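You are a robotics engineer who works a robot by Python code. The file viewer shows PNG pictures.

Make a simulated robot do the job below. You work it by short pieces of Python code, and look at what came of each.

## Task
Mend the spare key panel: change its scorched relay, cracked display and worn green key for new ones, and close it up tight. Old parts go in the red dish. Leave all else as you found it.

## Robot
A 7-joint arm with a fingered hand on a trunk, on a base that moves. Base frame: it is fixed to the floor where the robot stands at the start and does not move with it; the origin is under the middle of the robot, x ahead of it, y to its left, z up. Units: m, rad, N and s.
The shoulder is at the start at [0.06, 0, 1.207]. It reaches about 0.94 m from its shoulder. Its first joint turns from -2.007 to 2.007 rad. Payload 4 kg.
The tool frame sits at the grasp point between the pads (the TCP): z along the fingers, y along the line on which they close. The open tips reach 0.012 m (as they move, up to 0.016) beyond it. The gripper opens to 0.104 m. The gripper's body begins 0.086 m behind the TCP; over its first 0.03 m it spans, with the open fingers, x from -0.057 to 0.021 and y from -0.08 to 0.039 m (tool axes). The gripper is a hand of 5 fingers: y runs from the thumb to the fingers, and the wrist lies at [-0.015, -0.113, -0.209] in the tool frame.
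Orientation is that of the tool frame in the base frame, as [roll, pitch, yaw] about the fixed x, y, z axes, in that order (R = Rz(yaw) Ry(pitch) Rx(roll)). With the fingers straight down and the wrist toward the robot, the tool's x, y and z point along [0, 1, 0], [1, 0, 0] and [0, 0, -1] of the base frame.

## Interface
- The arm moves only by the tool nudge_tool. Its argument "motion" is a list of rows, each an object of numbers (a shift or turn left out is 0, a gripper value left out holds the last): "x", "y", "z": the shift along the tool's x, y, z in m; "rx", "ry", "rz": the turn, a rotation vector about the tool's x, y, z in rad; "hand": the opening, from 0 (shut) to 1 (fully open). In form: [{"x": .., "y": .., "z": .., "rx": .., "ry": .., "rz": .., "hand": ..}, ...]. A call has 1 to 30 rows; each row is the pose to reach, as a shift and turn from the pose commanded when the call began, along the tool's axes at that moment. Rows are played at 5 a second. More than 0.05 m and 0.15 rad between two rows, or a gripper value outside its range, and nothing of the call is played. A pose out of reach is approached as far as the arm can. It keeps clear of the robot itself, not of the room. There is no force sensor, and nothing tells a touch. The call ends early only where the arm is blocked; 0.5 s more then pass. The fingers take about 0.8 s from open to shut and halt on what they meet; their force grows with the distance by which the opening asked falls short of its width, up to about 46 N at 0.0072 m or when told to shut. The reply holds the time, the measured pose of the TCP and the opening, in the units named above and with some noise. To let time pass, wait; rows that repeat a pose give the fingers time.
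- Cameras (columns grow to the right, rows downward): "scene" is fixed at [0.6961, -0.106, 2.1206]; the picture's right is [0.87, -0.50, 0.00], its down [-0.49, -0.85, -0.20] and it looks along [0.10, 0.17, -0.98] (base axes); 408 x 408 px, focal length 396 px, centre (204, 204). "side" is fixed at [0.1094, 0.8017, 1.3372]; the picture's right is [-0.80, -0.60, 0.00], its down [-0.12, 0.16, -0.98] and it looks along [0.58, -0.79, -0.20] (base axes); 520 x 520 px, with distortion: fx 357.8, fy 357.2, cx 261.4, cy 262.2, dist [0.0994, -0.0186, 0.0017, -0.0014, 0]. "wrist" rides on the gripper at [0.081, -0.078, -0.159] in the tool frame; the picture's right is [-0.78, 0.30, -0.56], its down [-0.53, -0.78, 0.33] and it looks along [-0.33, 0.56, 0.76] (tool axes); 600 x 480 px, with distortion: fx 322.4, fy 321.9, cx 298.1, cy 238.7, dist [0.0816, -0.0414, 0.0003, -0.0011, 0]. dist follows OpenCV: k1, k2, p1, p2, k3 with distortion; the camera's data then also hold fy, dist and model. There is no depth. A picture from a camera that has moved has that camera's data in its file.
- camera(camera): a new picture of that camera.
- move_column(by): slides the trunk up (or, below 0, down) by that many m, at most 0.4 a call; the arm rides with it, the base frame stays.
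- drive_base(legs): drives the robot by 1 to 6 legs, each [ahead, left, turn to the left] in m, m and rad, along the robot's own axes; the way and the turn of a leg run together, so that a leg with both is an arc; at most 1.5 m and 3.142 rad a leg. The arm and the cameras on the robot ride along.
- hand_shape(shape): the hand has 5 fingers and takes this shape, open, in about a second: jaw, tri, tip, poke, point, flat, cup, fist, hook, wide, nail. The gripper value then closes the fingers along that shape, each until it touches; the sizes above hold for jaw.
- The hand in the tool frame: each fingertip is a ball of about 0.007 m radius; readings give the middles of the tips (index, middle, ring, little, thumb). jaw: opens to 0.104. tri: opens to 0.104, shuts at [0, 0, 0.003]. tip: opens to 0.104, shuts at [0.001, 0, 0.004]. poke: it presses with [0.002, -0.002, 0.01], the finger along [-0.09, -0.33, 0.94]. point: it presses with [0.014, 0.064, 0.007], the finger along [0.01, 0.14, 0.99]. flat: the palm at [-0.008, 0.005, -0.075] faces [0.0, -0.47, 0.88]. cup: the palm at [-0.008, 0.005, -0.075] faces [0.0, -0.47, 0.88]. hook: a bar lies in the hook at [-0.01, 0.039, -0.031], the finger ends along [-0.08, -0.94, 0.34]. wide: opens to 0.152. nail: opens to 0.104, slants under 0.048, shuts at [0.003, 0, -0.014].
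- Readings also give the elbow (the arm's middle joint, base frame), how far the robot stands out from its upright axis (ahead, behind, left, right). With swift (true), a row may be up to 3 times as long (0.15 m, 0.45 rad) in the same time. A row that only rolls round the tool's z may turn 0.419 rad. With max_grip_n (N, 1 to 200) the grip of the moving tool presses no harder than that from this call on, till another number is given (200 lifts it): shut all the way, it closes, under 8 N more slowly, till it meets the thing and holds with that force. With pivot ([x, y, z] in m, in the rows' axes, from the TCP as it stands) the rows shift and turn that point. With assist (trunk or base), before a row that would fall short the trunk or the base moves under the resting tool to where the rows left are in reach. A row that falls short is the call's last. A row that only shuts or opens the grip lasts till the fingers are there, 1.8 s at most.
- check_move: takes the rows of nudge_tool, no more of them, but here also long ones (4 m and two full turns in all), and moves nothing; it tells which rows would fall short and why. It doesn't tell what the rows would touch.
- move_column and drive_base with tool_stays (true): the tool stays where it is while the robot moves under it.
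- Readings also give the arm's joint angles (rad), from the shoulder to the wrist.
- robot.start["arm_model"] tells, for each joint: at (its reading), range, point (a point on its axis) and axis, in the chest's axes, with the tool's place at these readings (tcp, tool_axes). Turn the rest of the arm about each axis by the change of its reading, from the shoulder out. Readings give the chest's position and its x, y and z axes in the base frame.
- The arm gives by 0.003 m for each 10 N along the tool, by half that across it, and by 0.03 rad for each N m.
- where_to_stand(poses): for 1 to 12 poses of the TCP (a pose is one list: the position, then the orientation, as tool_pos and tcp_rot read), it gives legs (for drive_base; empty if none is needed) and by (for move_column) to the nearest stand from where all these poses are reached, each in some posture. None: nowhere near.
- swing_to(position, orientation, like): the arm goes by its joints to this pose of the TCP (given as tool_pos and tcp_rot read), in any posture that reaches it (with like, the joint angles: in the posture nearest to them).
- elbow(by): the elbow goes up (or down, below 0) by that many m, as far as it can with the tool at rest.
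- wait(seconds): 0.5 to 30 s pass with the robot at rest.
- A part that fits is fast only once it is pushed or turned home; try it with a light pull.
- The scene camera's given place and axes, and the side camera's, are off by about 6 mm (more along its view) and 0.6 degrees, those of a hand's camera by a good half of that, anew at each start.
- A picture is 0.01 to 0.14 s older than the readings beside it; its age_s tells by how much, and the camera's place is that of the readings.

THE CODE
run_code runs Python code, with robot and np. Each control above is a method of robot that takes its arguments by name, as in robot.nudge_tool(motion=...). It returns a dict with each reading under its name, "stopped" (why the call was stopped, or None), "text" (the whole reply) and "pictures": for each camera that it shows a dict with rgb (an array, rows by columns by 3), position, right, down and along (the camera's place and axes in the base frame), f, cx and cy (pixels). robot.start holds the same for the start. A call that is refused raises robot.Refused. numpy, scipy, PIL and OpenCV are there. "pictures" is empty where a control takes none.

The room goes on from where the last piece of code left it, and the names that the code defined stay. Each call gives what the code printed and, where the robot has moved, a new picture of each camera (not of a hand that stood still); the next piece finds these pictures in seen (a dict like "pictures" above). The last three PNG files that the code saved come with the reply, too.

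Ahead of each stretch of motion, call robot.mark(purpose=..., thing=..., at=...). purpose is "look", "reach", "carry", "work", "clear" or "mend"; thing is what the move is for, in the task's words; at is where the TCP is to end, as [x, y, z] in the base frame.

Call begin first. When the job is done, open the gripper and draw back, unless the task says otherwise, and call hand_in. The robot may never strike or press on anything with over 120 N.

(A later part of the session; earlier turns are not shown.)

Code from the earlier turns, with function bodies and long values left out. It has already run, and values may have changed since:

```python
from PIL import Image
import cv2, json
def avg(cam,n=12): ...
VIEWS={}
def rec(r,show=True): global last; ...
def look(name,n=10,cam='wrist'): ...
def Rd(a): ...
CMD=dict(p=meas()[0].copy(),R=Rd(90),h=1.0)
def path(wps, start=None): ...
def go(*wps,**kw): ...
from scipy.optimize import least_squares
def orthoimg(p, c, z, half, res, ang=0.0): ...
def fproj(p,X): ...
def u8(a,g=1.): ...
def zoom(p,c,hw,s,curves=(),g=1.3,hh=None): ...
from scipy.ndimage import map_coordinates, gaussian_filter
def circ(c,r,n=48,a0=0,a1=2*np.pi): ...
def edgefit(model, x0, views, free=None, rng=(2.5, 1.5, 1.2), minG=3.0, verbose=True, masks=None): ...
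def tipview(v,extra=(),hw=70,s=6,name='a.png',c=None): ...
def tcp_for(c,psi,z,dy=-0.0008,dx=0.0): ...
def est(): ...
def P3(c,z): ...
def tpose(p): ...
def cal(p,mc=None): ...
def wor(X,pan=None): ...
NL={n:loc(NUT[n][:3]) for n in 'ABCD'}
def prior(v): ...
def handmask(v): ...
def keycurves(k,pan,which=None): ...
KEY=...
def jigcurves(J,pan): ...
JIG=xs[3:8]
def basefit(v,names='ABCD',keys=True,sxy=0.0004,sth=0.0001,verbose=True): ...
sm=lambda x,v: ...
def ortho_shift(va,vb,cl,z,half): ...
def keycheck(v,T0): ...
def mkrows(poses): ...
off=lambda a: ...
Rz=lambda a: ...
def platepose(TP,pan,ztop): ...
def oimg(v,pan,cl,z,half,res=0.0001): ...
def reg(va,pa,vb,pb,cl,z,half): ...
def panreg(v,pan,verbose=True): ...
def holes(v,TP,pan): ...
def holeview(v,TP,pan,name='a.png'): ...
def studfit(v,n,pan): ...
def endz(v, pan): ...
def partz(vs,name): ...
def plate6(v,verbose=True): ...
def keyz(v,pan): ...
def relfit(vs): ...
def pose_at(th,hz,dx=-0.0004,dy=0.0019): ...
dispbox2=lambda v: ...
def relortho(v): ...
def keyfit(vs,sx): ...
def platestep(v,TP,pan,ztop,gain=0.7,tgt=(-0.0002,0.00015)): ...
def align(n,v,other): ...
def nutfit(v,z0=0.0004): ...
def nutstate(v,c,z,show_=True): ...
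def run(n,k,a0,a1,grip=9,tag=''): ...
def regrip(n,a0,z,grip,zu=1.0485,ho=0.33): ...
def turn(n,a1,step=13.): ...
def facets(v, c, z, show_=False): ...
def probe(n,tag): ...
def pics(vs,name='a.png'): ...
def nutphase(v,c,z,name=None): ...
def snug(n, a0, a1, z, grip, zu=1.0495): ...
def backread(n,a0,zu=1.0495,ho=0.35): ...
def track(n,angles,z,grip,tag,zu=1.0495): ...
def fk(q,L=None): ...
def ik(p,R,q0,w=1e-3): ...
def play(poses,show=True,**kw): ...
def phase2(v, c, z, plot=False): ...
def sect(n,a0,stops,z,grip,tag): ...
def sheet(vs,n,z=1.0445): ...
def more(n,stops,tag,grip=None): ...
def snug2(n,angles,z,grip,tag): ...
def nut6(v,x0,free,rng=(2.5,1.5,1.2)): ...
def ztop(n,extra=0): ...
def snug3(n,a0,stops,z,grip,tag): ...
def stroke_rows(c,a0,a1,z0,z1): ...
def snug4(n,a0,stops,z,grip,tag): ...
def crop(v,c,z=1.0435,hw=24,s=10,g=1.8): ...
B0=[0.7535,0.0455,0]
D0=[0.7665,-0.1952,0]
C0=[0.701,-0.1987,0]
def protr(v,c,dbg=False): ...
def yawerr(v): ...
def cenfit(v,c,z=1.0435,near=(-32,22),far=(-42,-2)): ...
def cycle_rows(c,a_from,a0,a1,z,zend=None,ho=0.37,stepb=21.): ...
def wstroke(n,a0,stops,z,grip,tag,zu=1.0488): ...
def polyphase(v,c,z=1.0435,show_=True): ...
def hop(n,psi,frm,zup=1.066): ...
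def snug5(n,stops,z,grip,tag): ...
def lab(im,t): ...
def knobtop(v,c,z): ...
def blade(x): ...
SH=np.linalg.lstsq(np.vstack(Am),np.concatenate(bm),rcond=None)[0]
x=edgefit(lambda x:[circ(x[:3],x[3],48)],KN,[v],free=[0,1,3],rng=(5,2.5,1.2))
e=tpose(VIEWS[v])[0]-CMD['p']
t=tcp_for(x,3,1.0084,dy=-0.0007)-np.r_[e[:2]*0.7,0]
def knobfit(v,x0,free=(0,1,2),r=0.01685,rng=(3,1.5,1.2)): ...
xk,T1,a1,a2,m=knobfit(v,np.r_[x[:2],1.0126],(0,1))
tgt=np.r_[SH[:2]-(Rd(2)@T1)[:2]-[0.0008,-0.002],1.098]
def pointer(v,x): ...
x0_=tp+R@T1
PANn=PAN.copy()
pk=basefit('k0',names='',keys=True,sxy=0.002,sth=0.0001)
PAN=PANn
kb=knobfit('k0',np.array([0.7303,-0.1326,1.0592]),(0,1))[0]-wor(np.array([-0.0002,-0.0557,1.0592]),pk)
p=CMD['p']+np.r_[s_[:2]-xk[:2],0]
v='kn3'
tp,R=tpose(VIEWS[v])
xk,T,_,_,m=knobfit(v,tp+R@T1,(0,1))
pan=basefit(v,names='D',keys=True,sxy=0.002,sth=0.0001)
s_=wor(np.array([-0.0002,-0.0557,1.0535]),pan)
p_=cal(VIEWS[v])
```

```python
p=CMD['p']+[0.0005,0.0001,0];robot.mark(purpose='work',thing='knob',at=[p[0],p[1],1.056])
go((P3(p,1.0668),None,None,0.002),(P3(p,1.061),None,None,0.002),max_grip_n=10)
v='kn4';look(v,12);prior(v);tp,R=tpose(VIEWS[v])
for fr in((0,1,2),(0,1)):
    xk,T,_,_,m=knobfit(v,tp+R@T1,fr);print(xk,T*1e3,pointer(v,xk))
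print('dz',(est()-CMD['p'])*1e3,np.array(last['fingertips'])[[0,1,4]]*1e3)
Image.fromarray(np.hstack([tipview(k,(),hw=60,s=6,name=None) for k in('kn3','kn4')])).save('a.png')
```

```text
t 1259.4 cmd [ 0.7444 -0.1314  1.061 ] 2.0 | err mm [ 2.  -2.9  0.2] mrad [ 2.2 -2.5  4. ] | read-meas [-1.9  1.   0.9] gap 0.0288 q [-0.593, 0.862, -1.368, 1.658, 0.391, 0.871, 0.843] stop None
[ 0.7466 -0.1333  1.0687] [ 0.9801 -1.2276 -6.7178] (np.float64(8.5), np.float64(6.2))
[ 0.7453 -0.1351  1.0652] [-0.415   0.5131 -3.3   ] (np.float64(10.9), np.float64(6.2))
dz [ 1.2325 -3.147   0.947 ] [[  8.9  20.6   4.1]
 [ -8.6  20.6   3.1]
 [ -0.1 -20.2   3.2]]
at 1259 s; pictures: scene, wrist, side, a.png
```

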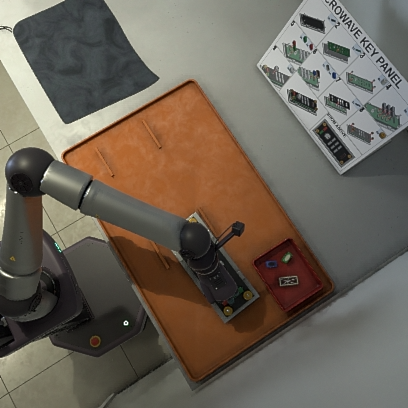

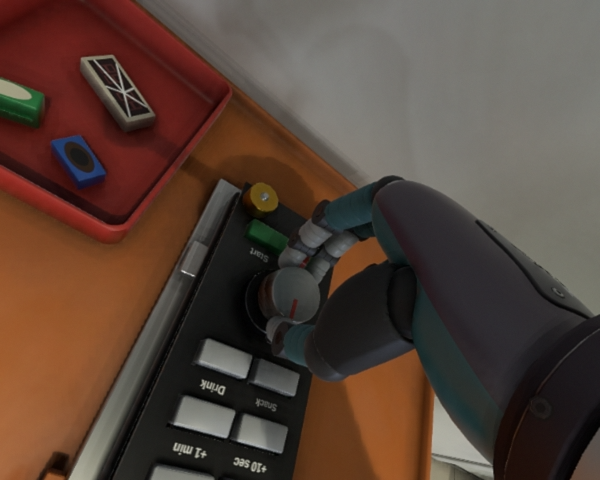

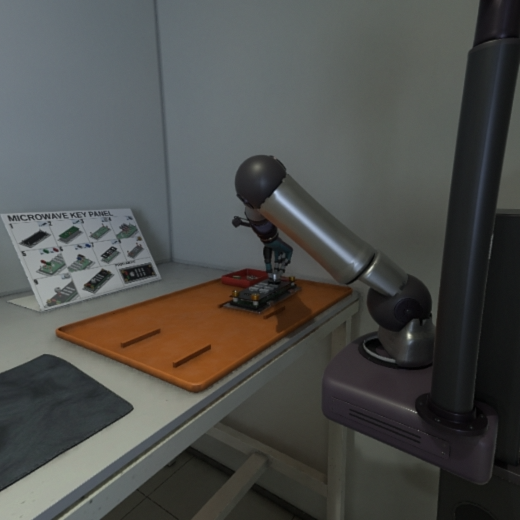

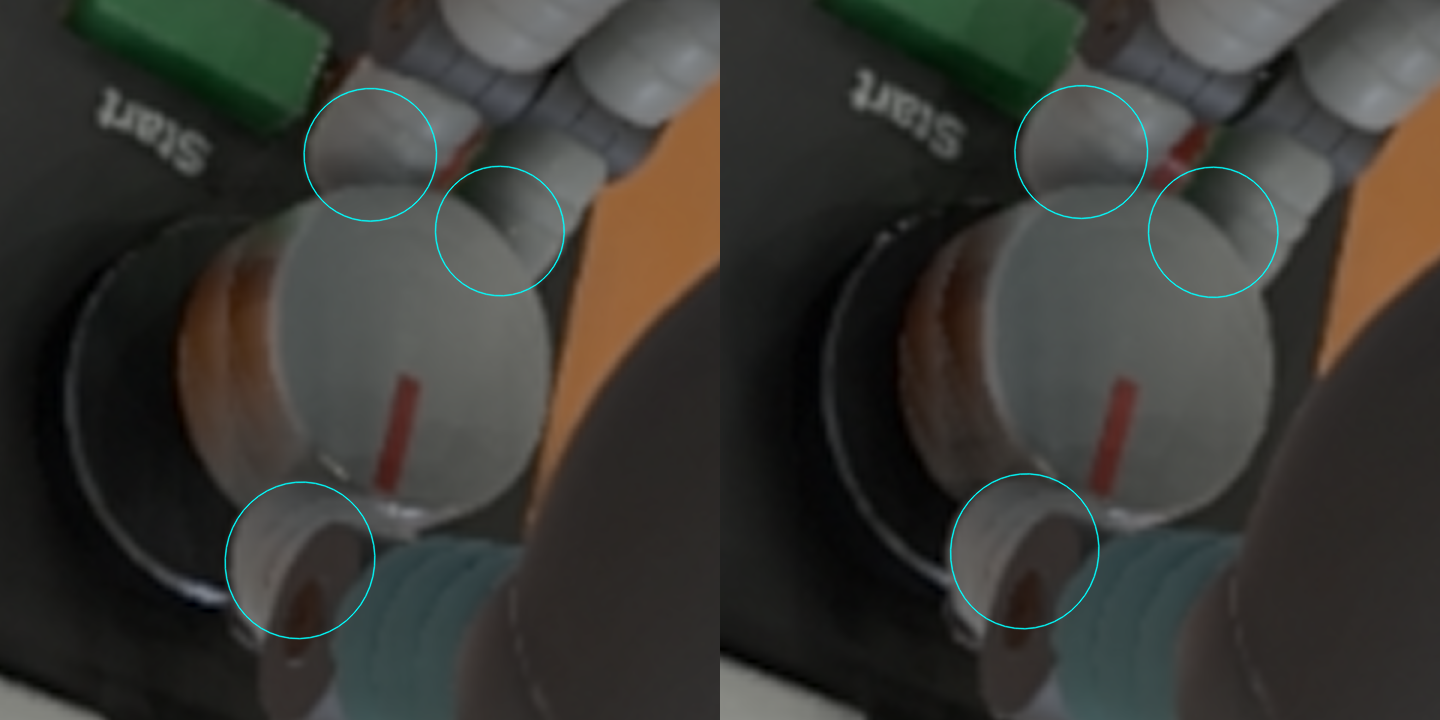

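```python
p=CMD['p'].copy()
go((P3(p,1.053),None,None,0.002),max_grip_n=14)
v='kn5';look(v,12);prior(v);tp,R=tpose(VIEWS[v])
pan=basefit(v,names='',keys=True,sxy=0.002,sth=0.0001);s_=wor(np.array([-0.0002,-0.0557,1.0535]),pan)
xk,T,_,_,m=knobfit(v,np.r_[s_[:2]+kb[:2],1.061],(2,),rng=(4,2,1.2));print('height on axis',xk,T*1e3,pointer(v,xk))
xk2,T,_,_,m=knobfit(v,xk,(0,1,2));print('free',xk2)
print('dz',(est()-CMD['p'])*1e3,np.array(last['fingertips'])[[0,1,4]]*1e3)
Image.fromarray(np.hstack([tipview('kn5',m(xk),hw=60,s=6,name=None),tipview('k0',(),hw=60,s=6,name=None)])).save('a.png')
```

```text
t 1260.5 cmd [ 0.7444 -0.1314  1.053 ] 2.0 | err mm [ 0.4 -2.2  1.4] mrad [-0.3 -3.2  1.8] | read-meas [-0.4  1.4 -0.6] gap 0.0277 q [-0.59, 0.869, -1.356, 1.665, 0.398, 0.855, 0.845] stop None
joint [737.93 -80.02   6.59] n [129] med 0.17
height on axis [ 0.7443 -0.1353  1.059 ] [-0.6255  1.5148 -4.3781] (np.float64(10.0), np.float64(6.4))
free [ 0.7446 -0.1341  1.06  ]
dz [ 0.3966 -2.3116  1.3726] [[  9.8  20.2   4. ]
 [ -9.3  20.1   2.9]
 [ -0.1 -20.2   3.2]]
at 1261 s; pictures: scene, wrist, side, a.png
```

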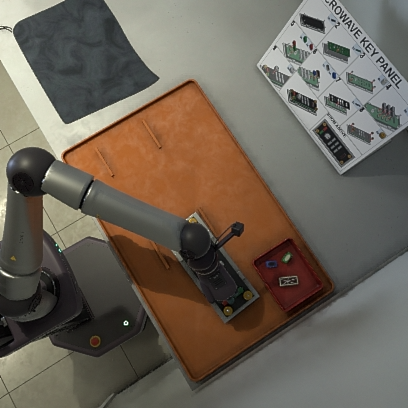

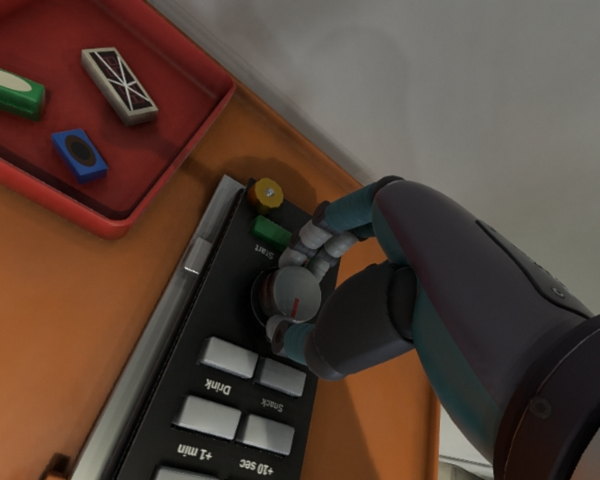

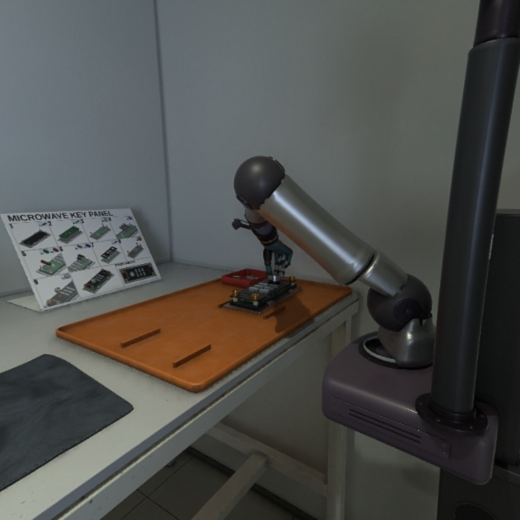

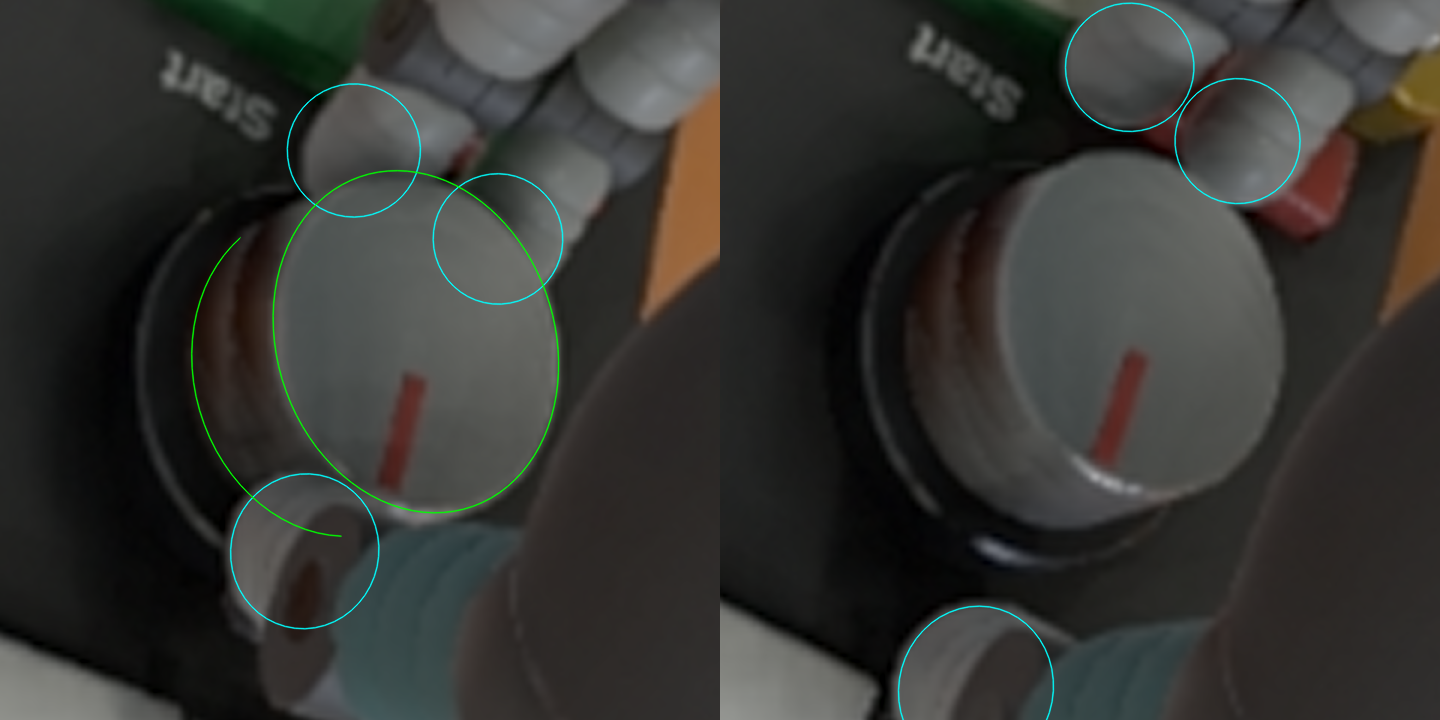

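```python
p=CMD['p']+[-0.0002,-0.0008,0]
go((P3(p,1.0525),None,None,0.002),(P3(p,1.0485),None,None,0.0014),max_grip_n=18)
v='kn6';look(v,12);prior(v);tp,R=tpose(VIEWS[v])
pan=basefit(v,names='',keys=True,sxy=0.002,sth=0.0001);s_=wor(np.array([-0.0002,-0.0557,1.0535]),pan)
xk,T,_,_,m=knobfit(v,np.r_[s_[:2]+kb[:2],1.06],(2,),rng=(4,2,1.2));print('height on axis',xk,T*1e3,pointer(v,xk))
xk2,T,_,_,m=knobfit(v,xk,(0,1,2));print('free',xk2)
print('dz',(est()-CMD['p'])*1e3,np.array(last['fingertips'])[[0,1,4]]*1e3)
Image.fromarray(np.hstack([tipview('kn6',(),hw=60,s=6,name=None),tipview('k0',(),hw=60,s=6,name=None)])).save('a.png')
```

```text
t 1261.7 cmd [ 0.7442 -0.1322  1.0485] 2.0 | err mm [ 1.7 -2.9  4.2] mrad [ 1.6 -2.4  2.5] | read-meas [-1.7  1.6  0.4] gap 0.0267 q [-0.583, 0.873, -1.351, 1.663, 0.4, 0.852, 0.845] stop None
joint [738.03 -80.61   6.61] n [128] med 0.17
height on axis [ 0.7444 -0.1359  1.059 ] [-0.9951  0.7854 -5.7633] (np.float64(10.3), np.float64(6.2))
free [ 0.7449 -0.1347  1.0604]
dz [ 1.1171 -2.8405  4.6755] [[  8.4  19.3   2.6]
 [ -7.8  18.5   3.4]
 [  0.2 -20.4   3. ]]
at 1262 s; pictures: scene, wrist, side, a.png
```

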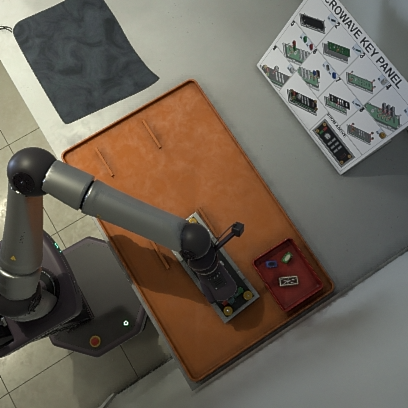

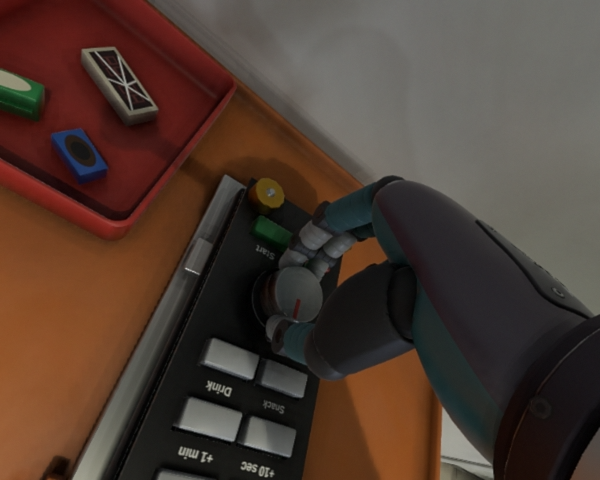

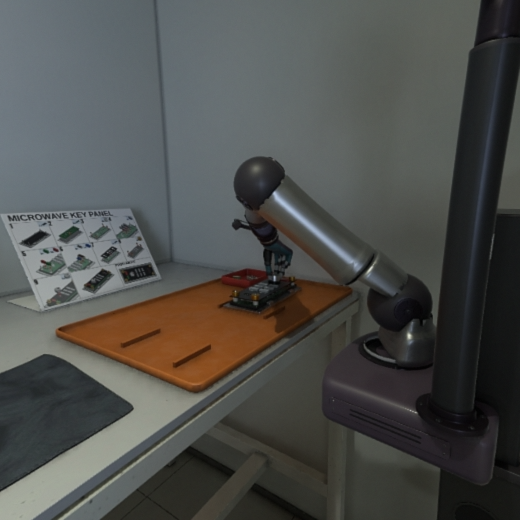

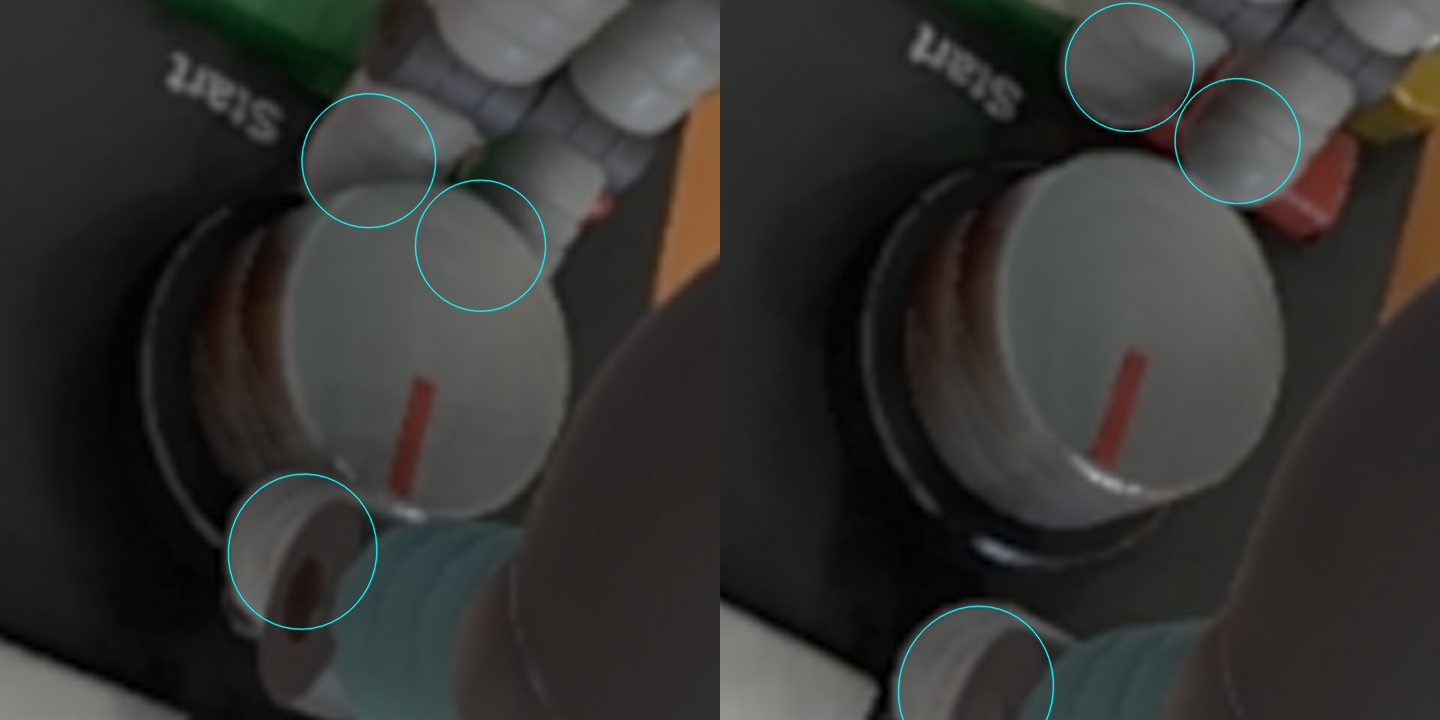

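```python
def knobheight(v,c0):
    p=cal(VIEWS[v]);cam=p['position'];a0=np.arctan2(*(cam[:2]-c0[:2])[::-1]);img=p['f32']
    def rad(cen,z,A,rr):
        X=np.stack([cen[0]+rr[None]*np.cos(A)[:,None],cen[1]+rr[None]*np.sin(A)[:,None],np.full((len(A),len(rr)),z)],-1);uv=fproj(p,X.reshape(-1,3)).reshape(len(A),len(rr),2)
        return np.stack([map_coordinates(img[...,k],[uv[...,1],uv[...,0]],order=3,prefilter=True) for k in range(3)],-1).mean(-1)
    u=np.array([np.cos(a0),np.sin(a0)]);tanv=np.hypot(*(cam[:2]-c0[:2]))/(cam[2]-1.059)
    A=a0+np.radians(np.linspace(-12,12,25));rr=np.linspace(0.018,0.024,121);g=rad(c0,1.039,A,rr).mean(0);w=np.clip(g-0.5*(g.max()+g.min()),0,None);rim=(w*rr).sum()/w.sum()
    rr=np.linspace(0.0135,0.0205,141)
    def edge(A):
        g=rad(c0,1.0592,A,rr).mean(0);d=np.clip(g[:-10]-g[10:],0,None);w=np.clip(d-0.5*d.max(),0,None);return (w*rr[5:-5]).sum()/w.sum()
    near=edge(A);far=edge(A+np.pi-0.25)
    return dict(v=v,rim=round(rim*1e3,2),near=round(near*1e3,2),far=round(far*1e3,2),h=round((rim*0.9-0.5*(near-far))*1e3/tanv,2),tan=round(tanv,3))
h0=knobheight('k0',np.array([0.7303,-0.1326]));print(h0);print(knobheight('kn5',np.array([0.7445,-0.1353])));print(knobheight('kn6',np.array([0.7445,-0.1358])))
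p=CMD['p'].copy()
go((P3(p,1.0435),None,None,0.0017),max_grip_n=23)
v='kn7';look(v,12);prior(v)
print('dz',(est()-CMD['p'])*1e3,np.array(last['fingertips'])[[0,1,4]]*1e3)
pan=basefit(v,names='',keys=True,sxy=0.002,sth=0.0001);s_=wor(np.array([-0.0002,-0.0557,1.0535]),pan);print(knobheight(v,s_[:2]))
Image.fromarray(np.hstack([tipview('kn7',(),hw=60,s=6,name=None),tipview('k0',(),hw=60,s=6,name=None)])).save('a.png')
```

```text
{'v': 'k0', 'rim': np.float64(19.48), 'near': np.float64(16.79), 'far': np.float64(17.09), 'h': np.float64(23.61), 'tan': np.float64(0.749)}
{'v': 'kn5', 'rim': np.float64(20.62), 'near': np.float64(17.3), 'far': np.float64(16.95), 'h': np.float64(25.04), 'tan': np.float64(0.734)}
{'v': 'kn6', 'rim': np.float64(20.67), 'near': np.float64(17.19), 'far': np.float64(16.92), 'h': np.float64(25.02), 'tan': np.float64(0.738)}
t 1262.4 cmd [ 0.7442 -0.1322  1.0435] 2.0 | err mm [ 3.  -1.6  8.6] mrad [-2.8 -6.2  4.6] | read-meas [-1.7 -0.1 -0.1] gap 0.0253 q [-0.583, 0.874, -1.349, 1.665, 0.401, 0.845, 0.846] stop None
dz [ 2.3514 -2.3705  8.8583] [[  7.4  17.5   3.1]
 [ -9.1  18.9   3.3]
 [ -0.4 -20.5   1.7]]
joint [738.81 -80.25   6.61] n [126] med 0.18
{'v': 'kn7', 'rim': np.float64(20.99), 'near': np.float64(17.25), 'far': np.float64(16.54), 'h': np.float64(24.81), 'tan': np.float64(0.747)}
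at 1262 s; pictures: scene, wrist, side, a.png
```

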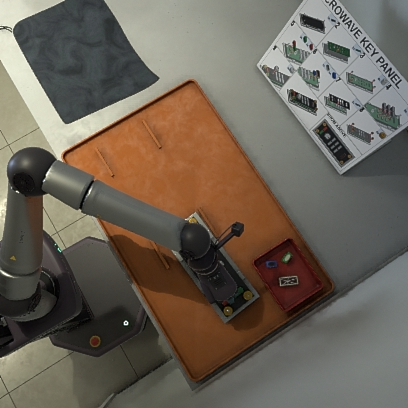

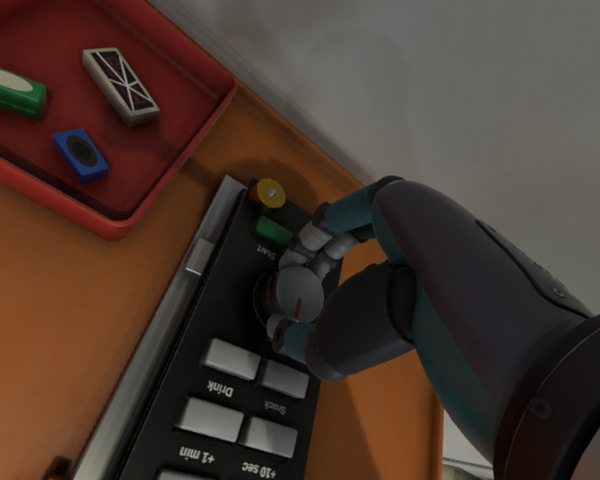

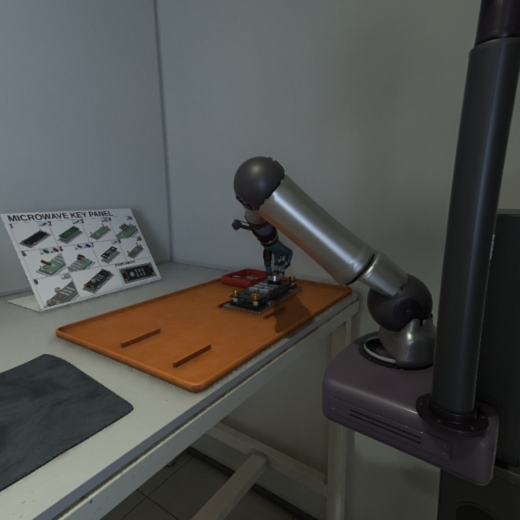

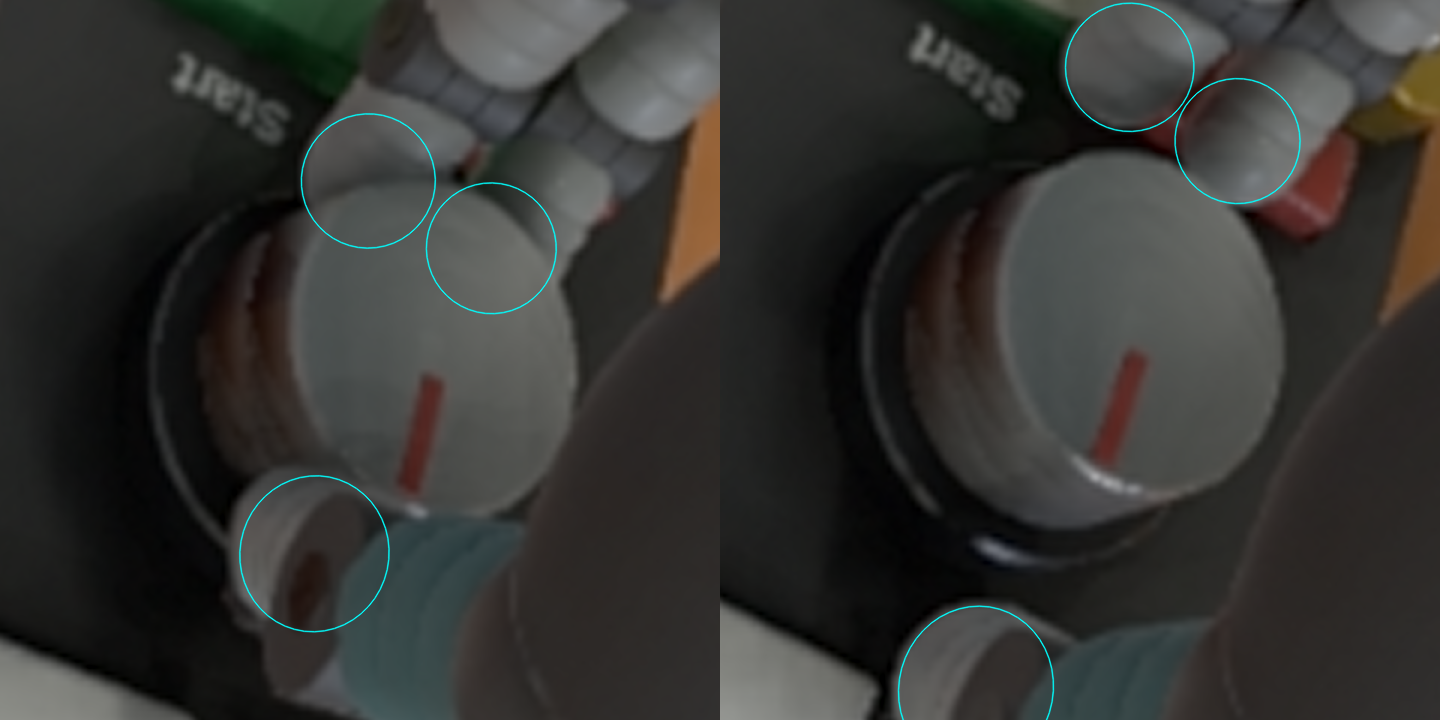

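```python
p=CMD['p'].copy()
go((P3(p,1.052),None,None,0.003),(P3(p,1.0565),None,None,0.0015),max_grip_n=10)
v='kn8';look(v,12);prior(v)
print('dz',(est()-CMD['p'])*1e3,np.array(last['fingertips'])[[0,1,4]]*1e3)
pan=basefit(v,names='',keys=True,sxy=0.002,sth=0.0001);s_=wor(np.array([-0.0002,-0.0557,1.0535]),pan);print(knobheight(v,s_[:2]))
xk,T,_,_,m=knobfit(v,np.r_[s_[:2]+kb[:2],1.06],(2,),rng=(4,2,1.2));print('height on axis',xk,T*1e3,pointer(v,xk))
Image.fromarray(np.hstack([tipview('kn8',(),hw=60,s=6,name=None),tipview('kn7',(),hw=60,s=6,name=None)])).save('a.png')
```

```text
t 1264.2 cmd [ 0.7442 -0.1322  1.0565] 2.0 | err mm [ 0.8 -2.1 -2.6] mrad [ 0.7 -0.8  2. ] | read-meas [ 0.2  2.7 -0.2] gap 0.0206 q [-0.59, 0.867, -1.356, 1.665, 0.394, 0.857, 0.846] stop None
dz [ 1.1696 -1.4868 -2.4289] [[  9.1  17.3   3.8]
 [ -8.7  18.    4.2]
 [  2.1 -18.1   3.5]]
joint [737.75 -79.52   6.58] n [127] med 0.18
{'v': 'kn8', 'rim': np.float64(20.66), 'near': np.float64(17.17), 'far': np.float64(16.77), 'h': np.float64(24.82), 'tan': np.float64(0.741)}
height on axis [ 0.7441 -0.1348  1.0593] [-1.3895  0.9827 -5.2623] (np.float64(10.4), np.float64(6.3))
at 1264 s; pictures: scene, wrist, side, a.png
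```

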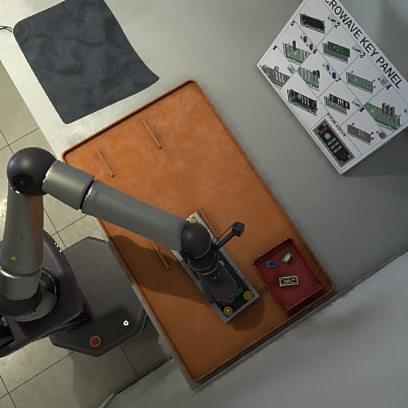

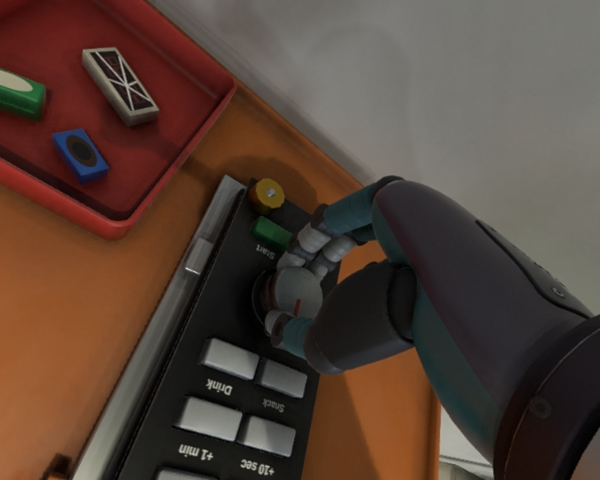

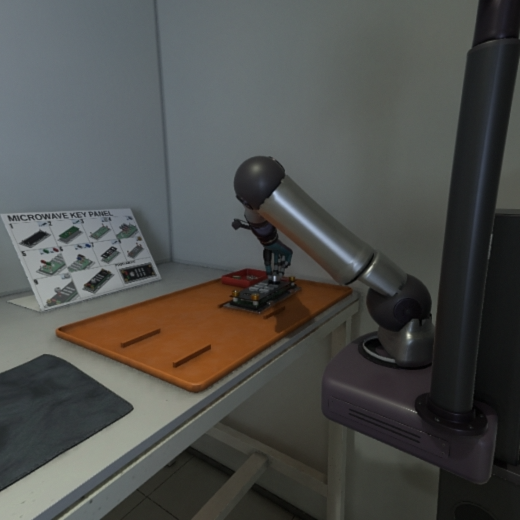

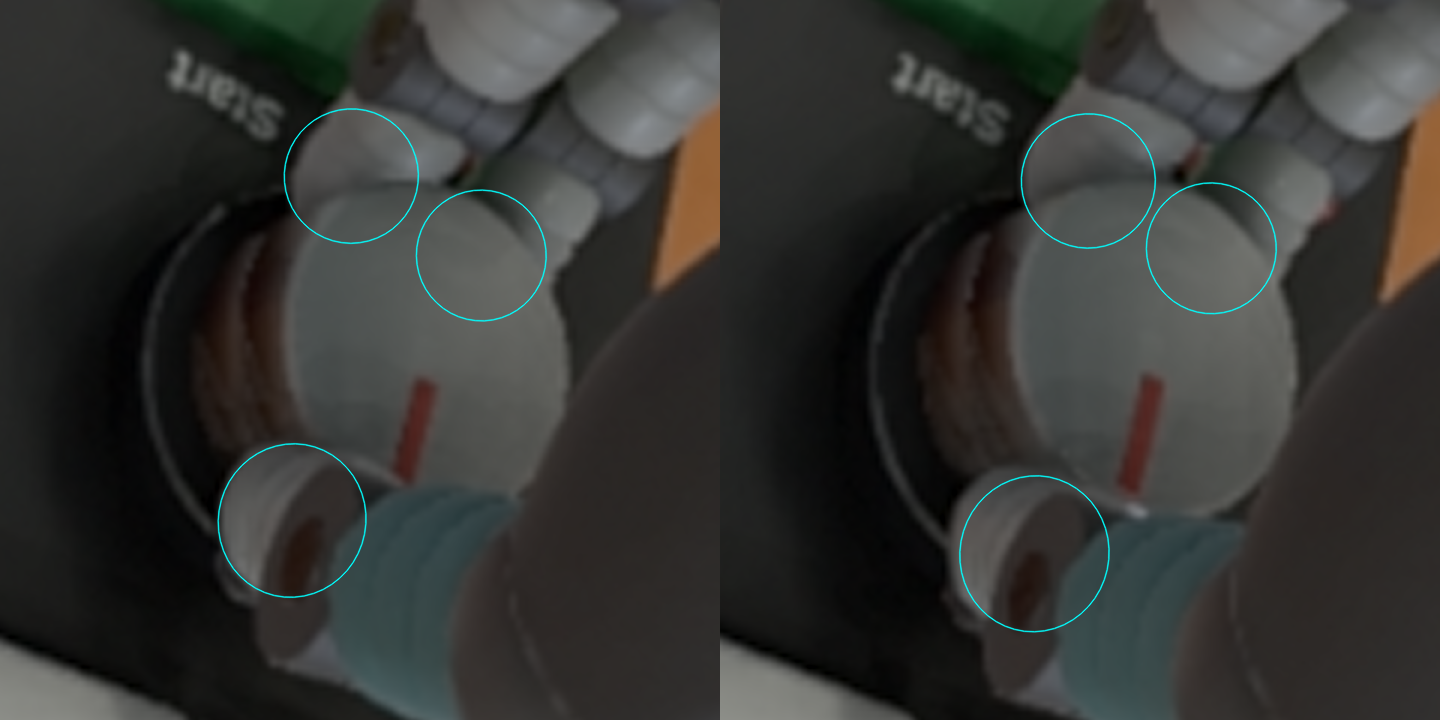

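```python
p=CMD['p'].copy();robot.mark(purpose='clear',thing='knob',at=[p[0],p[1],1.11])
play([(p,CMD['R'],0.5)]+path([(P3(p,1.075),None,0.5,0.01),(P3(p,1.11),None,0.55,0.02)],start=(p,CMD['R'],0.5)))
v='kn9';look(v,14);prior(v)
pan=basefit(v,names='CD',keys=True,sxy=0.002,sth=0.0001);s_=wor(np.array([-0.0002,-0.0557,1.0535]),pan)
xk,T,_,_,m=knobfit(v,np.r_[s_[:2]+kb[:2],1.06],(2,),rng=(4,2,1.2));print('height on axis',xk,pointer(v,xk))
rs=[polyphase(k,wor(NL[n])) for k,n in(('kn0','C'),('kn1','C'),('kn0','D'),('kn2','D'),('kn9','D'),('kn9','C'))];print([r_[:3] for r_ in rs])
Image.fromarray(np.vstack([np.hstack([r_[3] for r_ in rs[:3]]),np.hstack([r_[3] for r_ in rs[3:]])])).save('a.png')
Image.fromarray(u8(VIEWS[v]['f32'],1.4)).resize((1500,1200),Image.LANCZOS).save('b.png')
```

```text
t 1266.7 cmd [ 0.7442 -0.1322  1.11  ] 2.0 | err mm [-0.2 -4.3  1.5] mrad [-0.7 -2.5  3.7] | read-meas [ 0.4  1.9 -0.7] gap 0.0567 q [-0.607, 0.799, -1.424, 1.587, 0.335, 0.972, 0.831] stop None
joint [738.08 -81.1    6.62] n [209] med 0.19
height on axis [ 0.7444 -0.1364  1.0594] (np.float64(9.5), np.float64(7.7))
[(14.2, 0.12, 357), (13.5, 0.14, 304), (1.3, 0.16, 263), (2.3, 0.17, 360), (4.2, 0.09, 360), (0.0, 0.0, 0)]
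at 1267 s; pictures: scene, wrist, side, a.png, b.png
```

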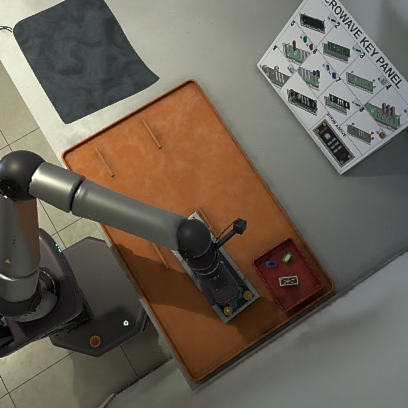

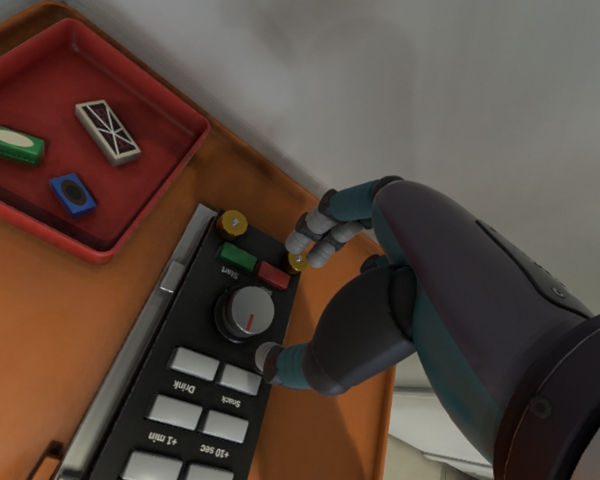

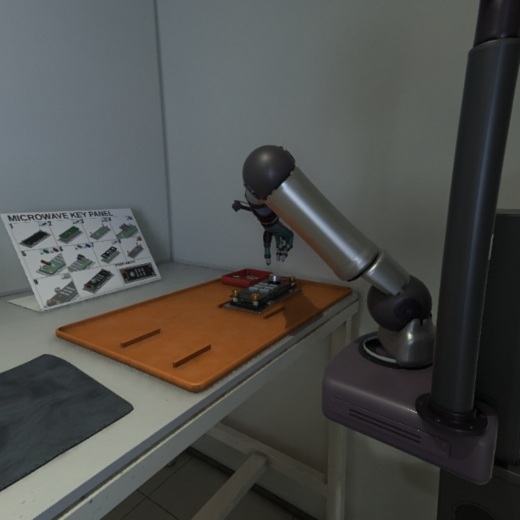

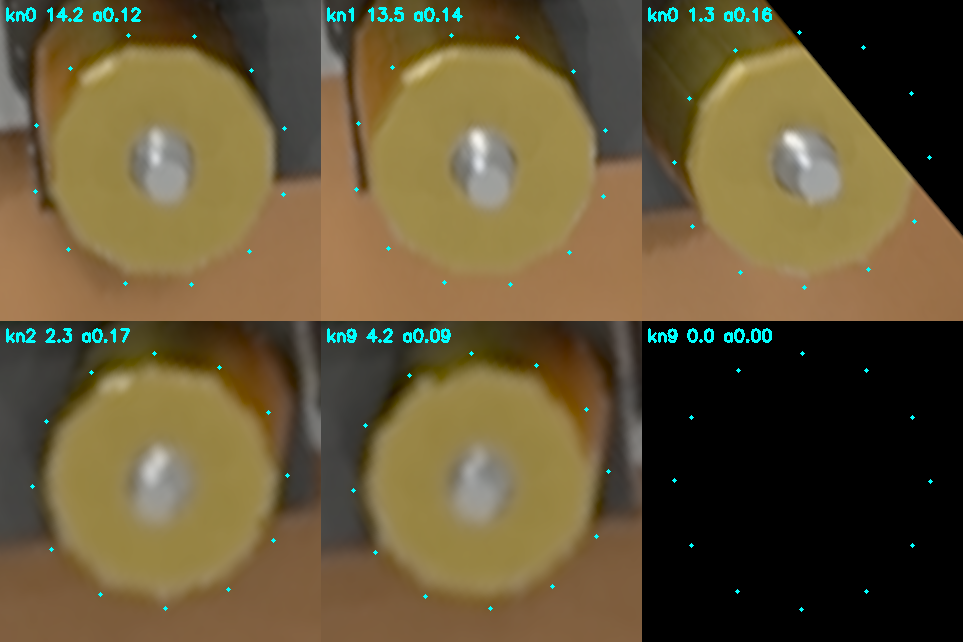

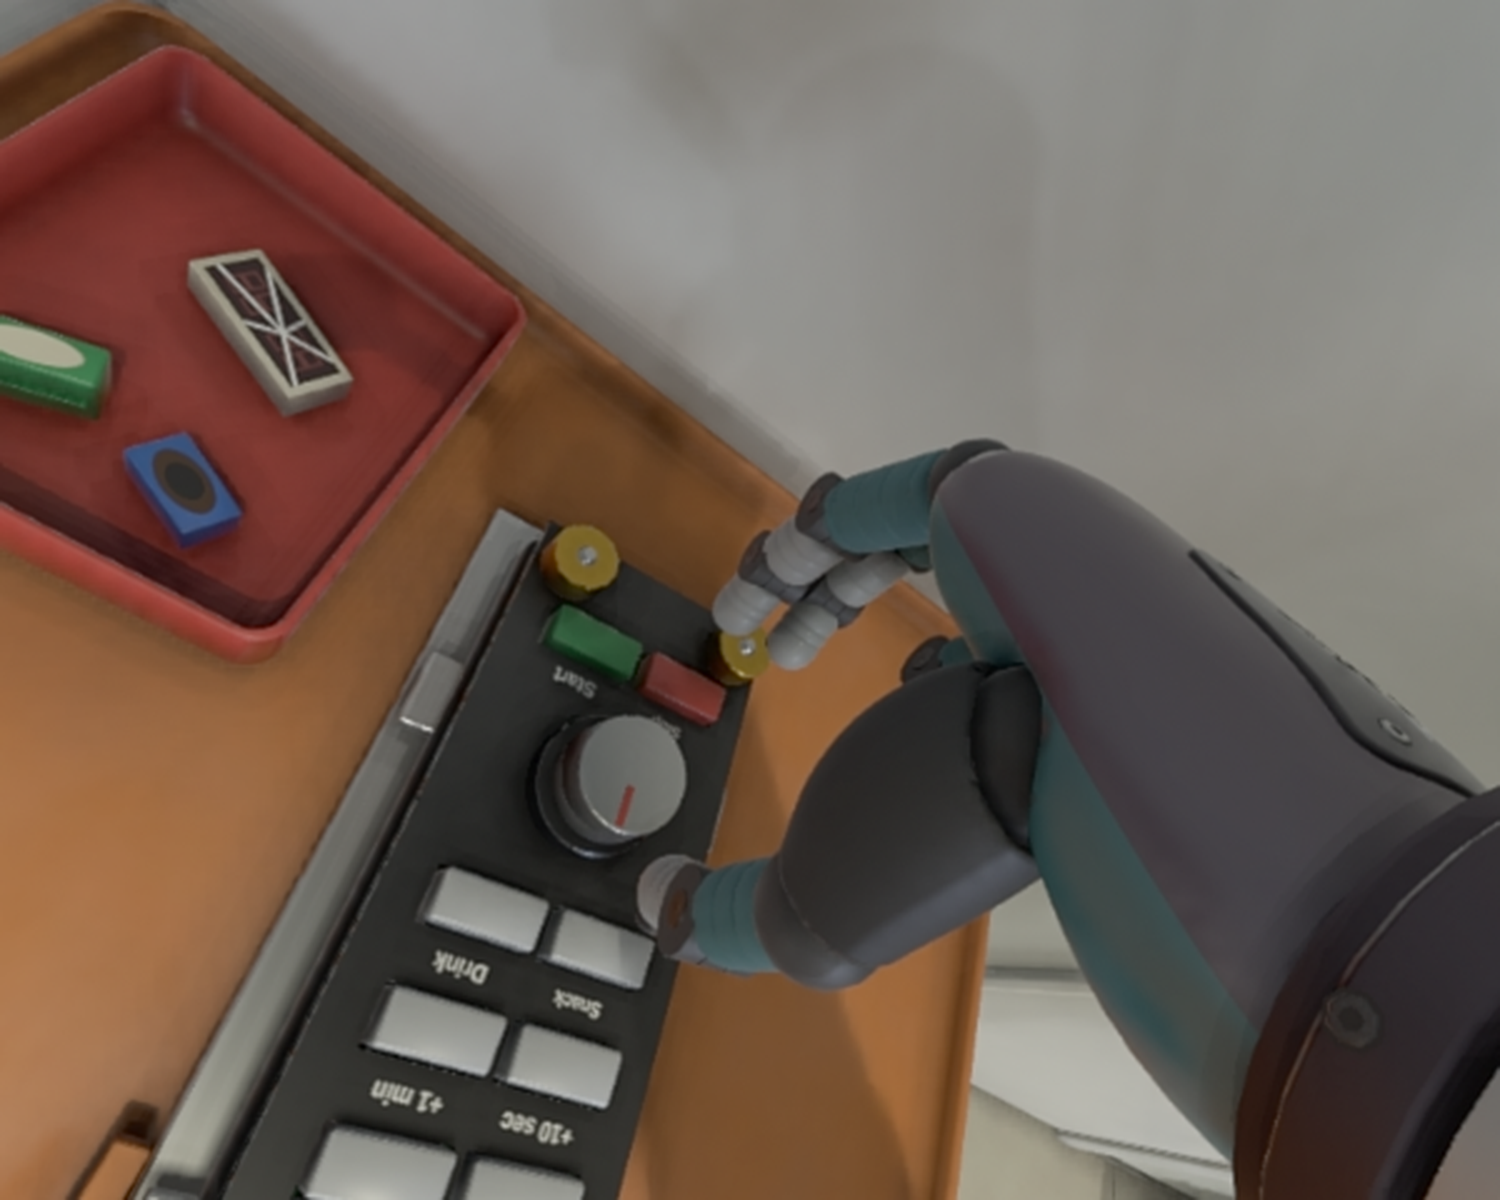

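```python
def stickout(v,c,z=1.0435):
    p=cal(VIEWS[v]);cam=p['position'];img=p['f32'];MK=handmask(v)
    o=orthoimg(p,np.array(c[:2]),z,0.02,0.0002,0);ye=((o[...,1]-o[...,2])/(o.sum(2)+20)>0.17)&(o[...,1]/(o[...,0]+1)>0.72)&(o[...,1]/(o[...,0]+1)<1.02)
    k=np.hypot(*np.mgrid[-54:55,-54:55]);ker=((k<53)&(k>20)).astype(np.float32);s=cv2.filter2D(ye.astype(np.float32),-1,ker,borderType=cv2.BORDER_CONSTANT)
    iy,ix=np.unravel_index(s.argmax(),s.shape);cen=np.array([c[0]+(ix-100)*0.0002,c[1]-(iy-100)*0.0002])
    def ring(cen,rr,fun):
        A=np.radians(np.arange(0,360,2.));X=np.stack([cen[0]+rr[None]*np.cos(A)[:,None],cen[1]+rr[None]*np.sin(A)[:,None],np.full((len(A),len(rr)),z)],-1);uv=fproj(p,X.reshape(-1,3)).reshape(len(A),len(rr),2)
        pr=np.stack([map_coordinates(img[...,k],[uv[...,1],uv[...,0]],order=3,prefilter=True,mode='nearest') for k in range(3)],-1);y=fun(pr)
        g=np.clip(y[:,:-10]-y[:,10:],0,None);w=np.clip(g-0.6*g.max(1,keepdims=True),0,None)+1e-9;ti=np.clip(np.round(uv[:,len(rr)//2]).astype(int),0,[599,479])
        return A,(w*rr[5:-5]).sum(1)/w.sum(1)*1e3,(~MK[ti[:,1],ti[:,0]])&(g.max(1)>5)
    for it in range(3):
        A,r_,ok=ring(cen,np.linspace(0.0092,0.0128,73),lambda pr:pr[...,1]);B=np.c_[np.ones(len(A)),np.cos(A),np.sin(A),np.cos(12*A),np.sin(12*A)][ok]
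        k_=least_squares(lambda q:B@q-r_[ok],np.r_[11.3,np.zeros(4)],loss='cauchy',f_scale=0.15).x;cen=cen+k_[1:3]*1e-3
    a0=np.arctan2(*(cam[:2]-cen)[::-1]);tanv=np.hypot(*(cam[:2]-cen))/(cam[2]-z)
    A,r_,ok=ring(cen,np.linspace(0.0018,0.0062,89),lambda pr:pr[...,2]);d=np.abs((A-a0)%(2*np.pi)-np.pi)<0.3
    far=np.median(r_[d]);im=lab(u8(orthoimg(p,cen,z,(0.0125,0.008),0.00006,a0),1.7),'%s t%.2f h%.2f'%(v,tanv,(far-2.1)/tanv))
    return round(tanv,2),round(far,2),round((far-2.1)/tanv,2),im
sets=[('k3',C0),('k4',C0),('k5',C0),('kn0',wor(NL['C'])),('kn1',wor(NL['C'])),('k3',D0),('k5',D0),('kn0',wor(NL['D'])),('k0',D0),('kn7',wor(NL['D'])),('a3',B0),('sAt30',wor(NL['B']))]
ims=[]
for v,c_ in sets:
    try:r_=stickout(v,c_);print(v,np.round(c_[:2],3),r_[:3]);ims.append(r_[3])
    except Exception as e:print(v,e);ims.append(np.zeros((267,417,3),np.uint8))
Image.fromarray(np.vstack([np.hstack(ims[i:i+4]) for i in range(0,12,4)])).save('a.png')
```

```text
k3 [ 0.701 -0.199] (np.float64(0.78), np.float64(4.32), np.float64(2.84))
k4 [ 0.701 -0.199] (np.float64(0.9), np.float64(4.44), np.float64(2.6))
k5 [ 0.701 -0.199] (np.float64(0.69), np.float64(3.9), np.float64(2.59))
kn0 [ 0.72  -0.203] (np.float64(0.77), np.float64(4.23), np.float64(2.77))
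kn1 [ 0.72  -0.203] (np.float64(0.95), np.float64(4.69), np.float64(2.73))
k3 [ 0.766 -0.195] (np.float64(0.92), np.float64(4.5), np.float64(2.62))
k5 [ 0.766 -0.195] (np.float64(0.81), np.float64(4.4), np.float64(2.85))
kn0 [ 0.785 -0.196] (np.float64(0.93), np.float64(4.58), np.float64(2.67))
k0 [ 0.766 -0.195] (np.float64(0.92), np.float64(4.4), np.float64(2.51))
kn7 [ 0.785 -0.196] (np.float64(0.88), np.float64(4.5), np.float64(2.72))
a3 [0.754 0.046] (np.float64(0.36), np.float64(2.67), np.float64(1.59))
sAt30 [0.758 0.044] (np.float64(0.47), np.float64(4.16), np.float64(4.39))
at 1267 s; pictures: a.png
```

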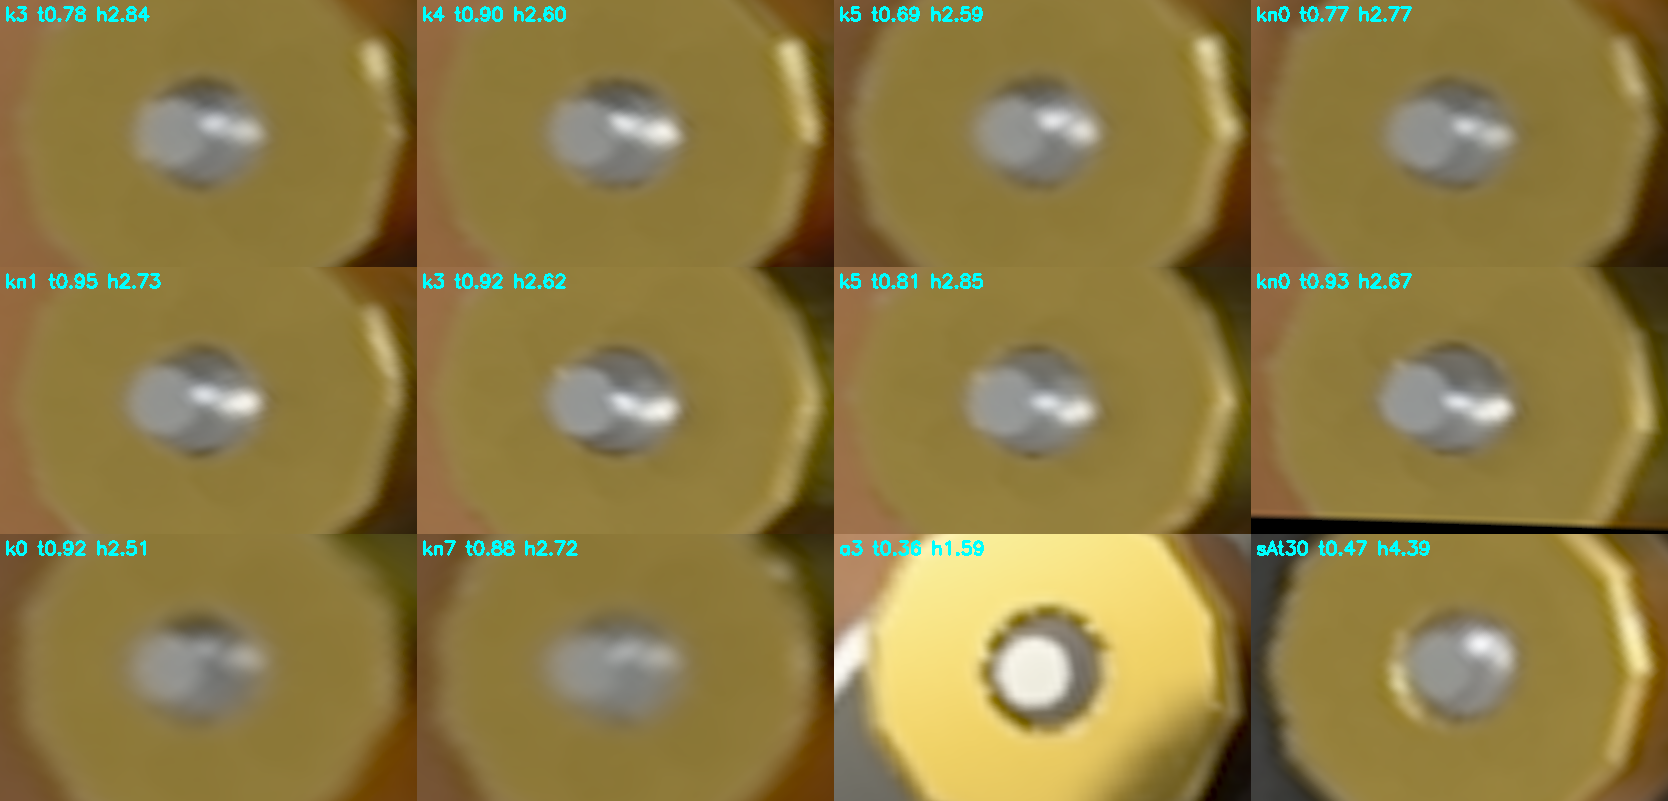

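```python
end=np.array([0.64,0.17,1.2]);robot.mark(purpose='clear',thing='spare key panel',at=list(end))
wps=[(CMD['p']+[-0.008,0.025,0.03],None,0.65,0.04),(end,2,1.0,0.045)]
t_=robot.check_move(motion=mkrows(path(wps)))['text'];print(t_);assert 'every row is in reach' in t_
go(*wps)
look('final',14);prior('final');sc=avg('scene',12);sd=avg('side',12)
s0=robot.start['pictures']['scene']['rgb']
Image.fromarray(np.hstack([np.array(Image.fromarray(a).resize((900,900),Image.LANCZOS)) for a in(s0,u8(sc['f32'],1.0))])).save('a.png')
Image.fromarray(u8(VIEWS['final']['f32'],1.3)).resize((1500,1200),Image.LANCZOS).save('b.png')
```

```text
every row is in reach
fingertips at the last pose, as now bent (base frame): [[0.651, 0.134, 1.196], [0.633, 0.133, 1.197], [0.615, 0.175, 1.255], [0.604, 0.175, 1.262], [0.639, 0.206, 1.197]]
t 1269.0 cmd [0.64 0.17 1.2 ] 2.0 | err mm [ 0.5 -2.9  0.7] mrad [-0.4 -3.2  1.7] | read-meas [-1.9  1.8  0.1] gap 0.1034 q [-1.576, 0.904, -1.929, 1.653, 0.253, 1.56, 1.182] stop None
at 1269 s; pictures: scene, wrist, side, a.png, b.png
```

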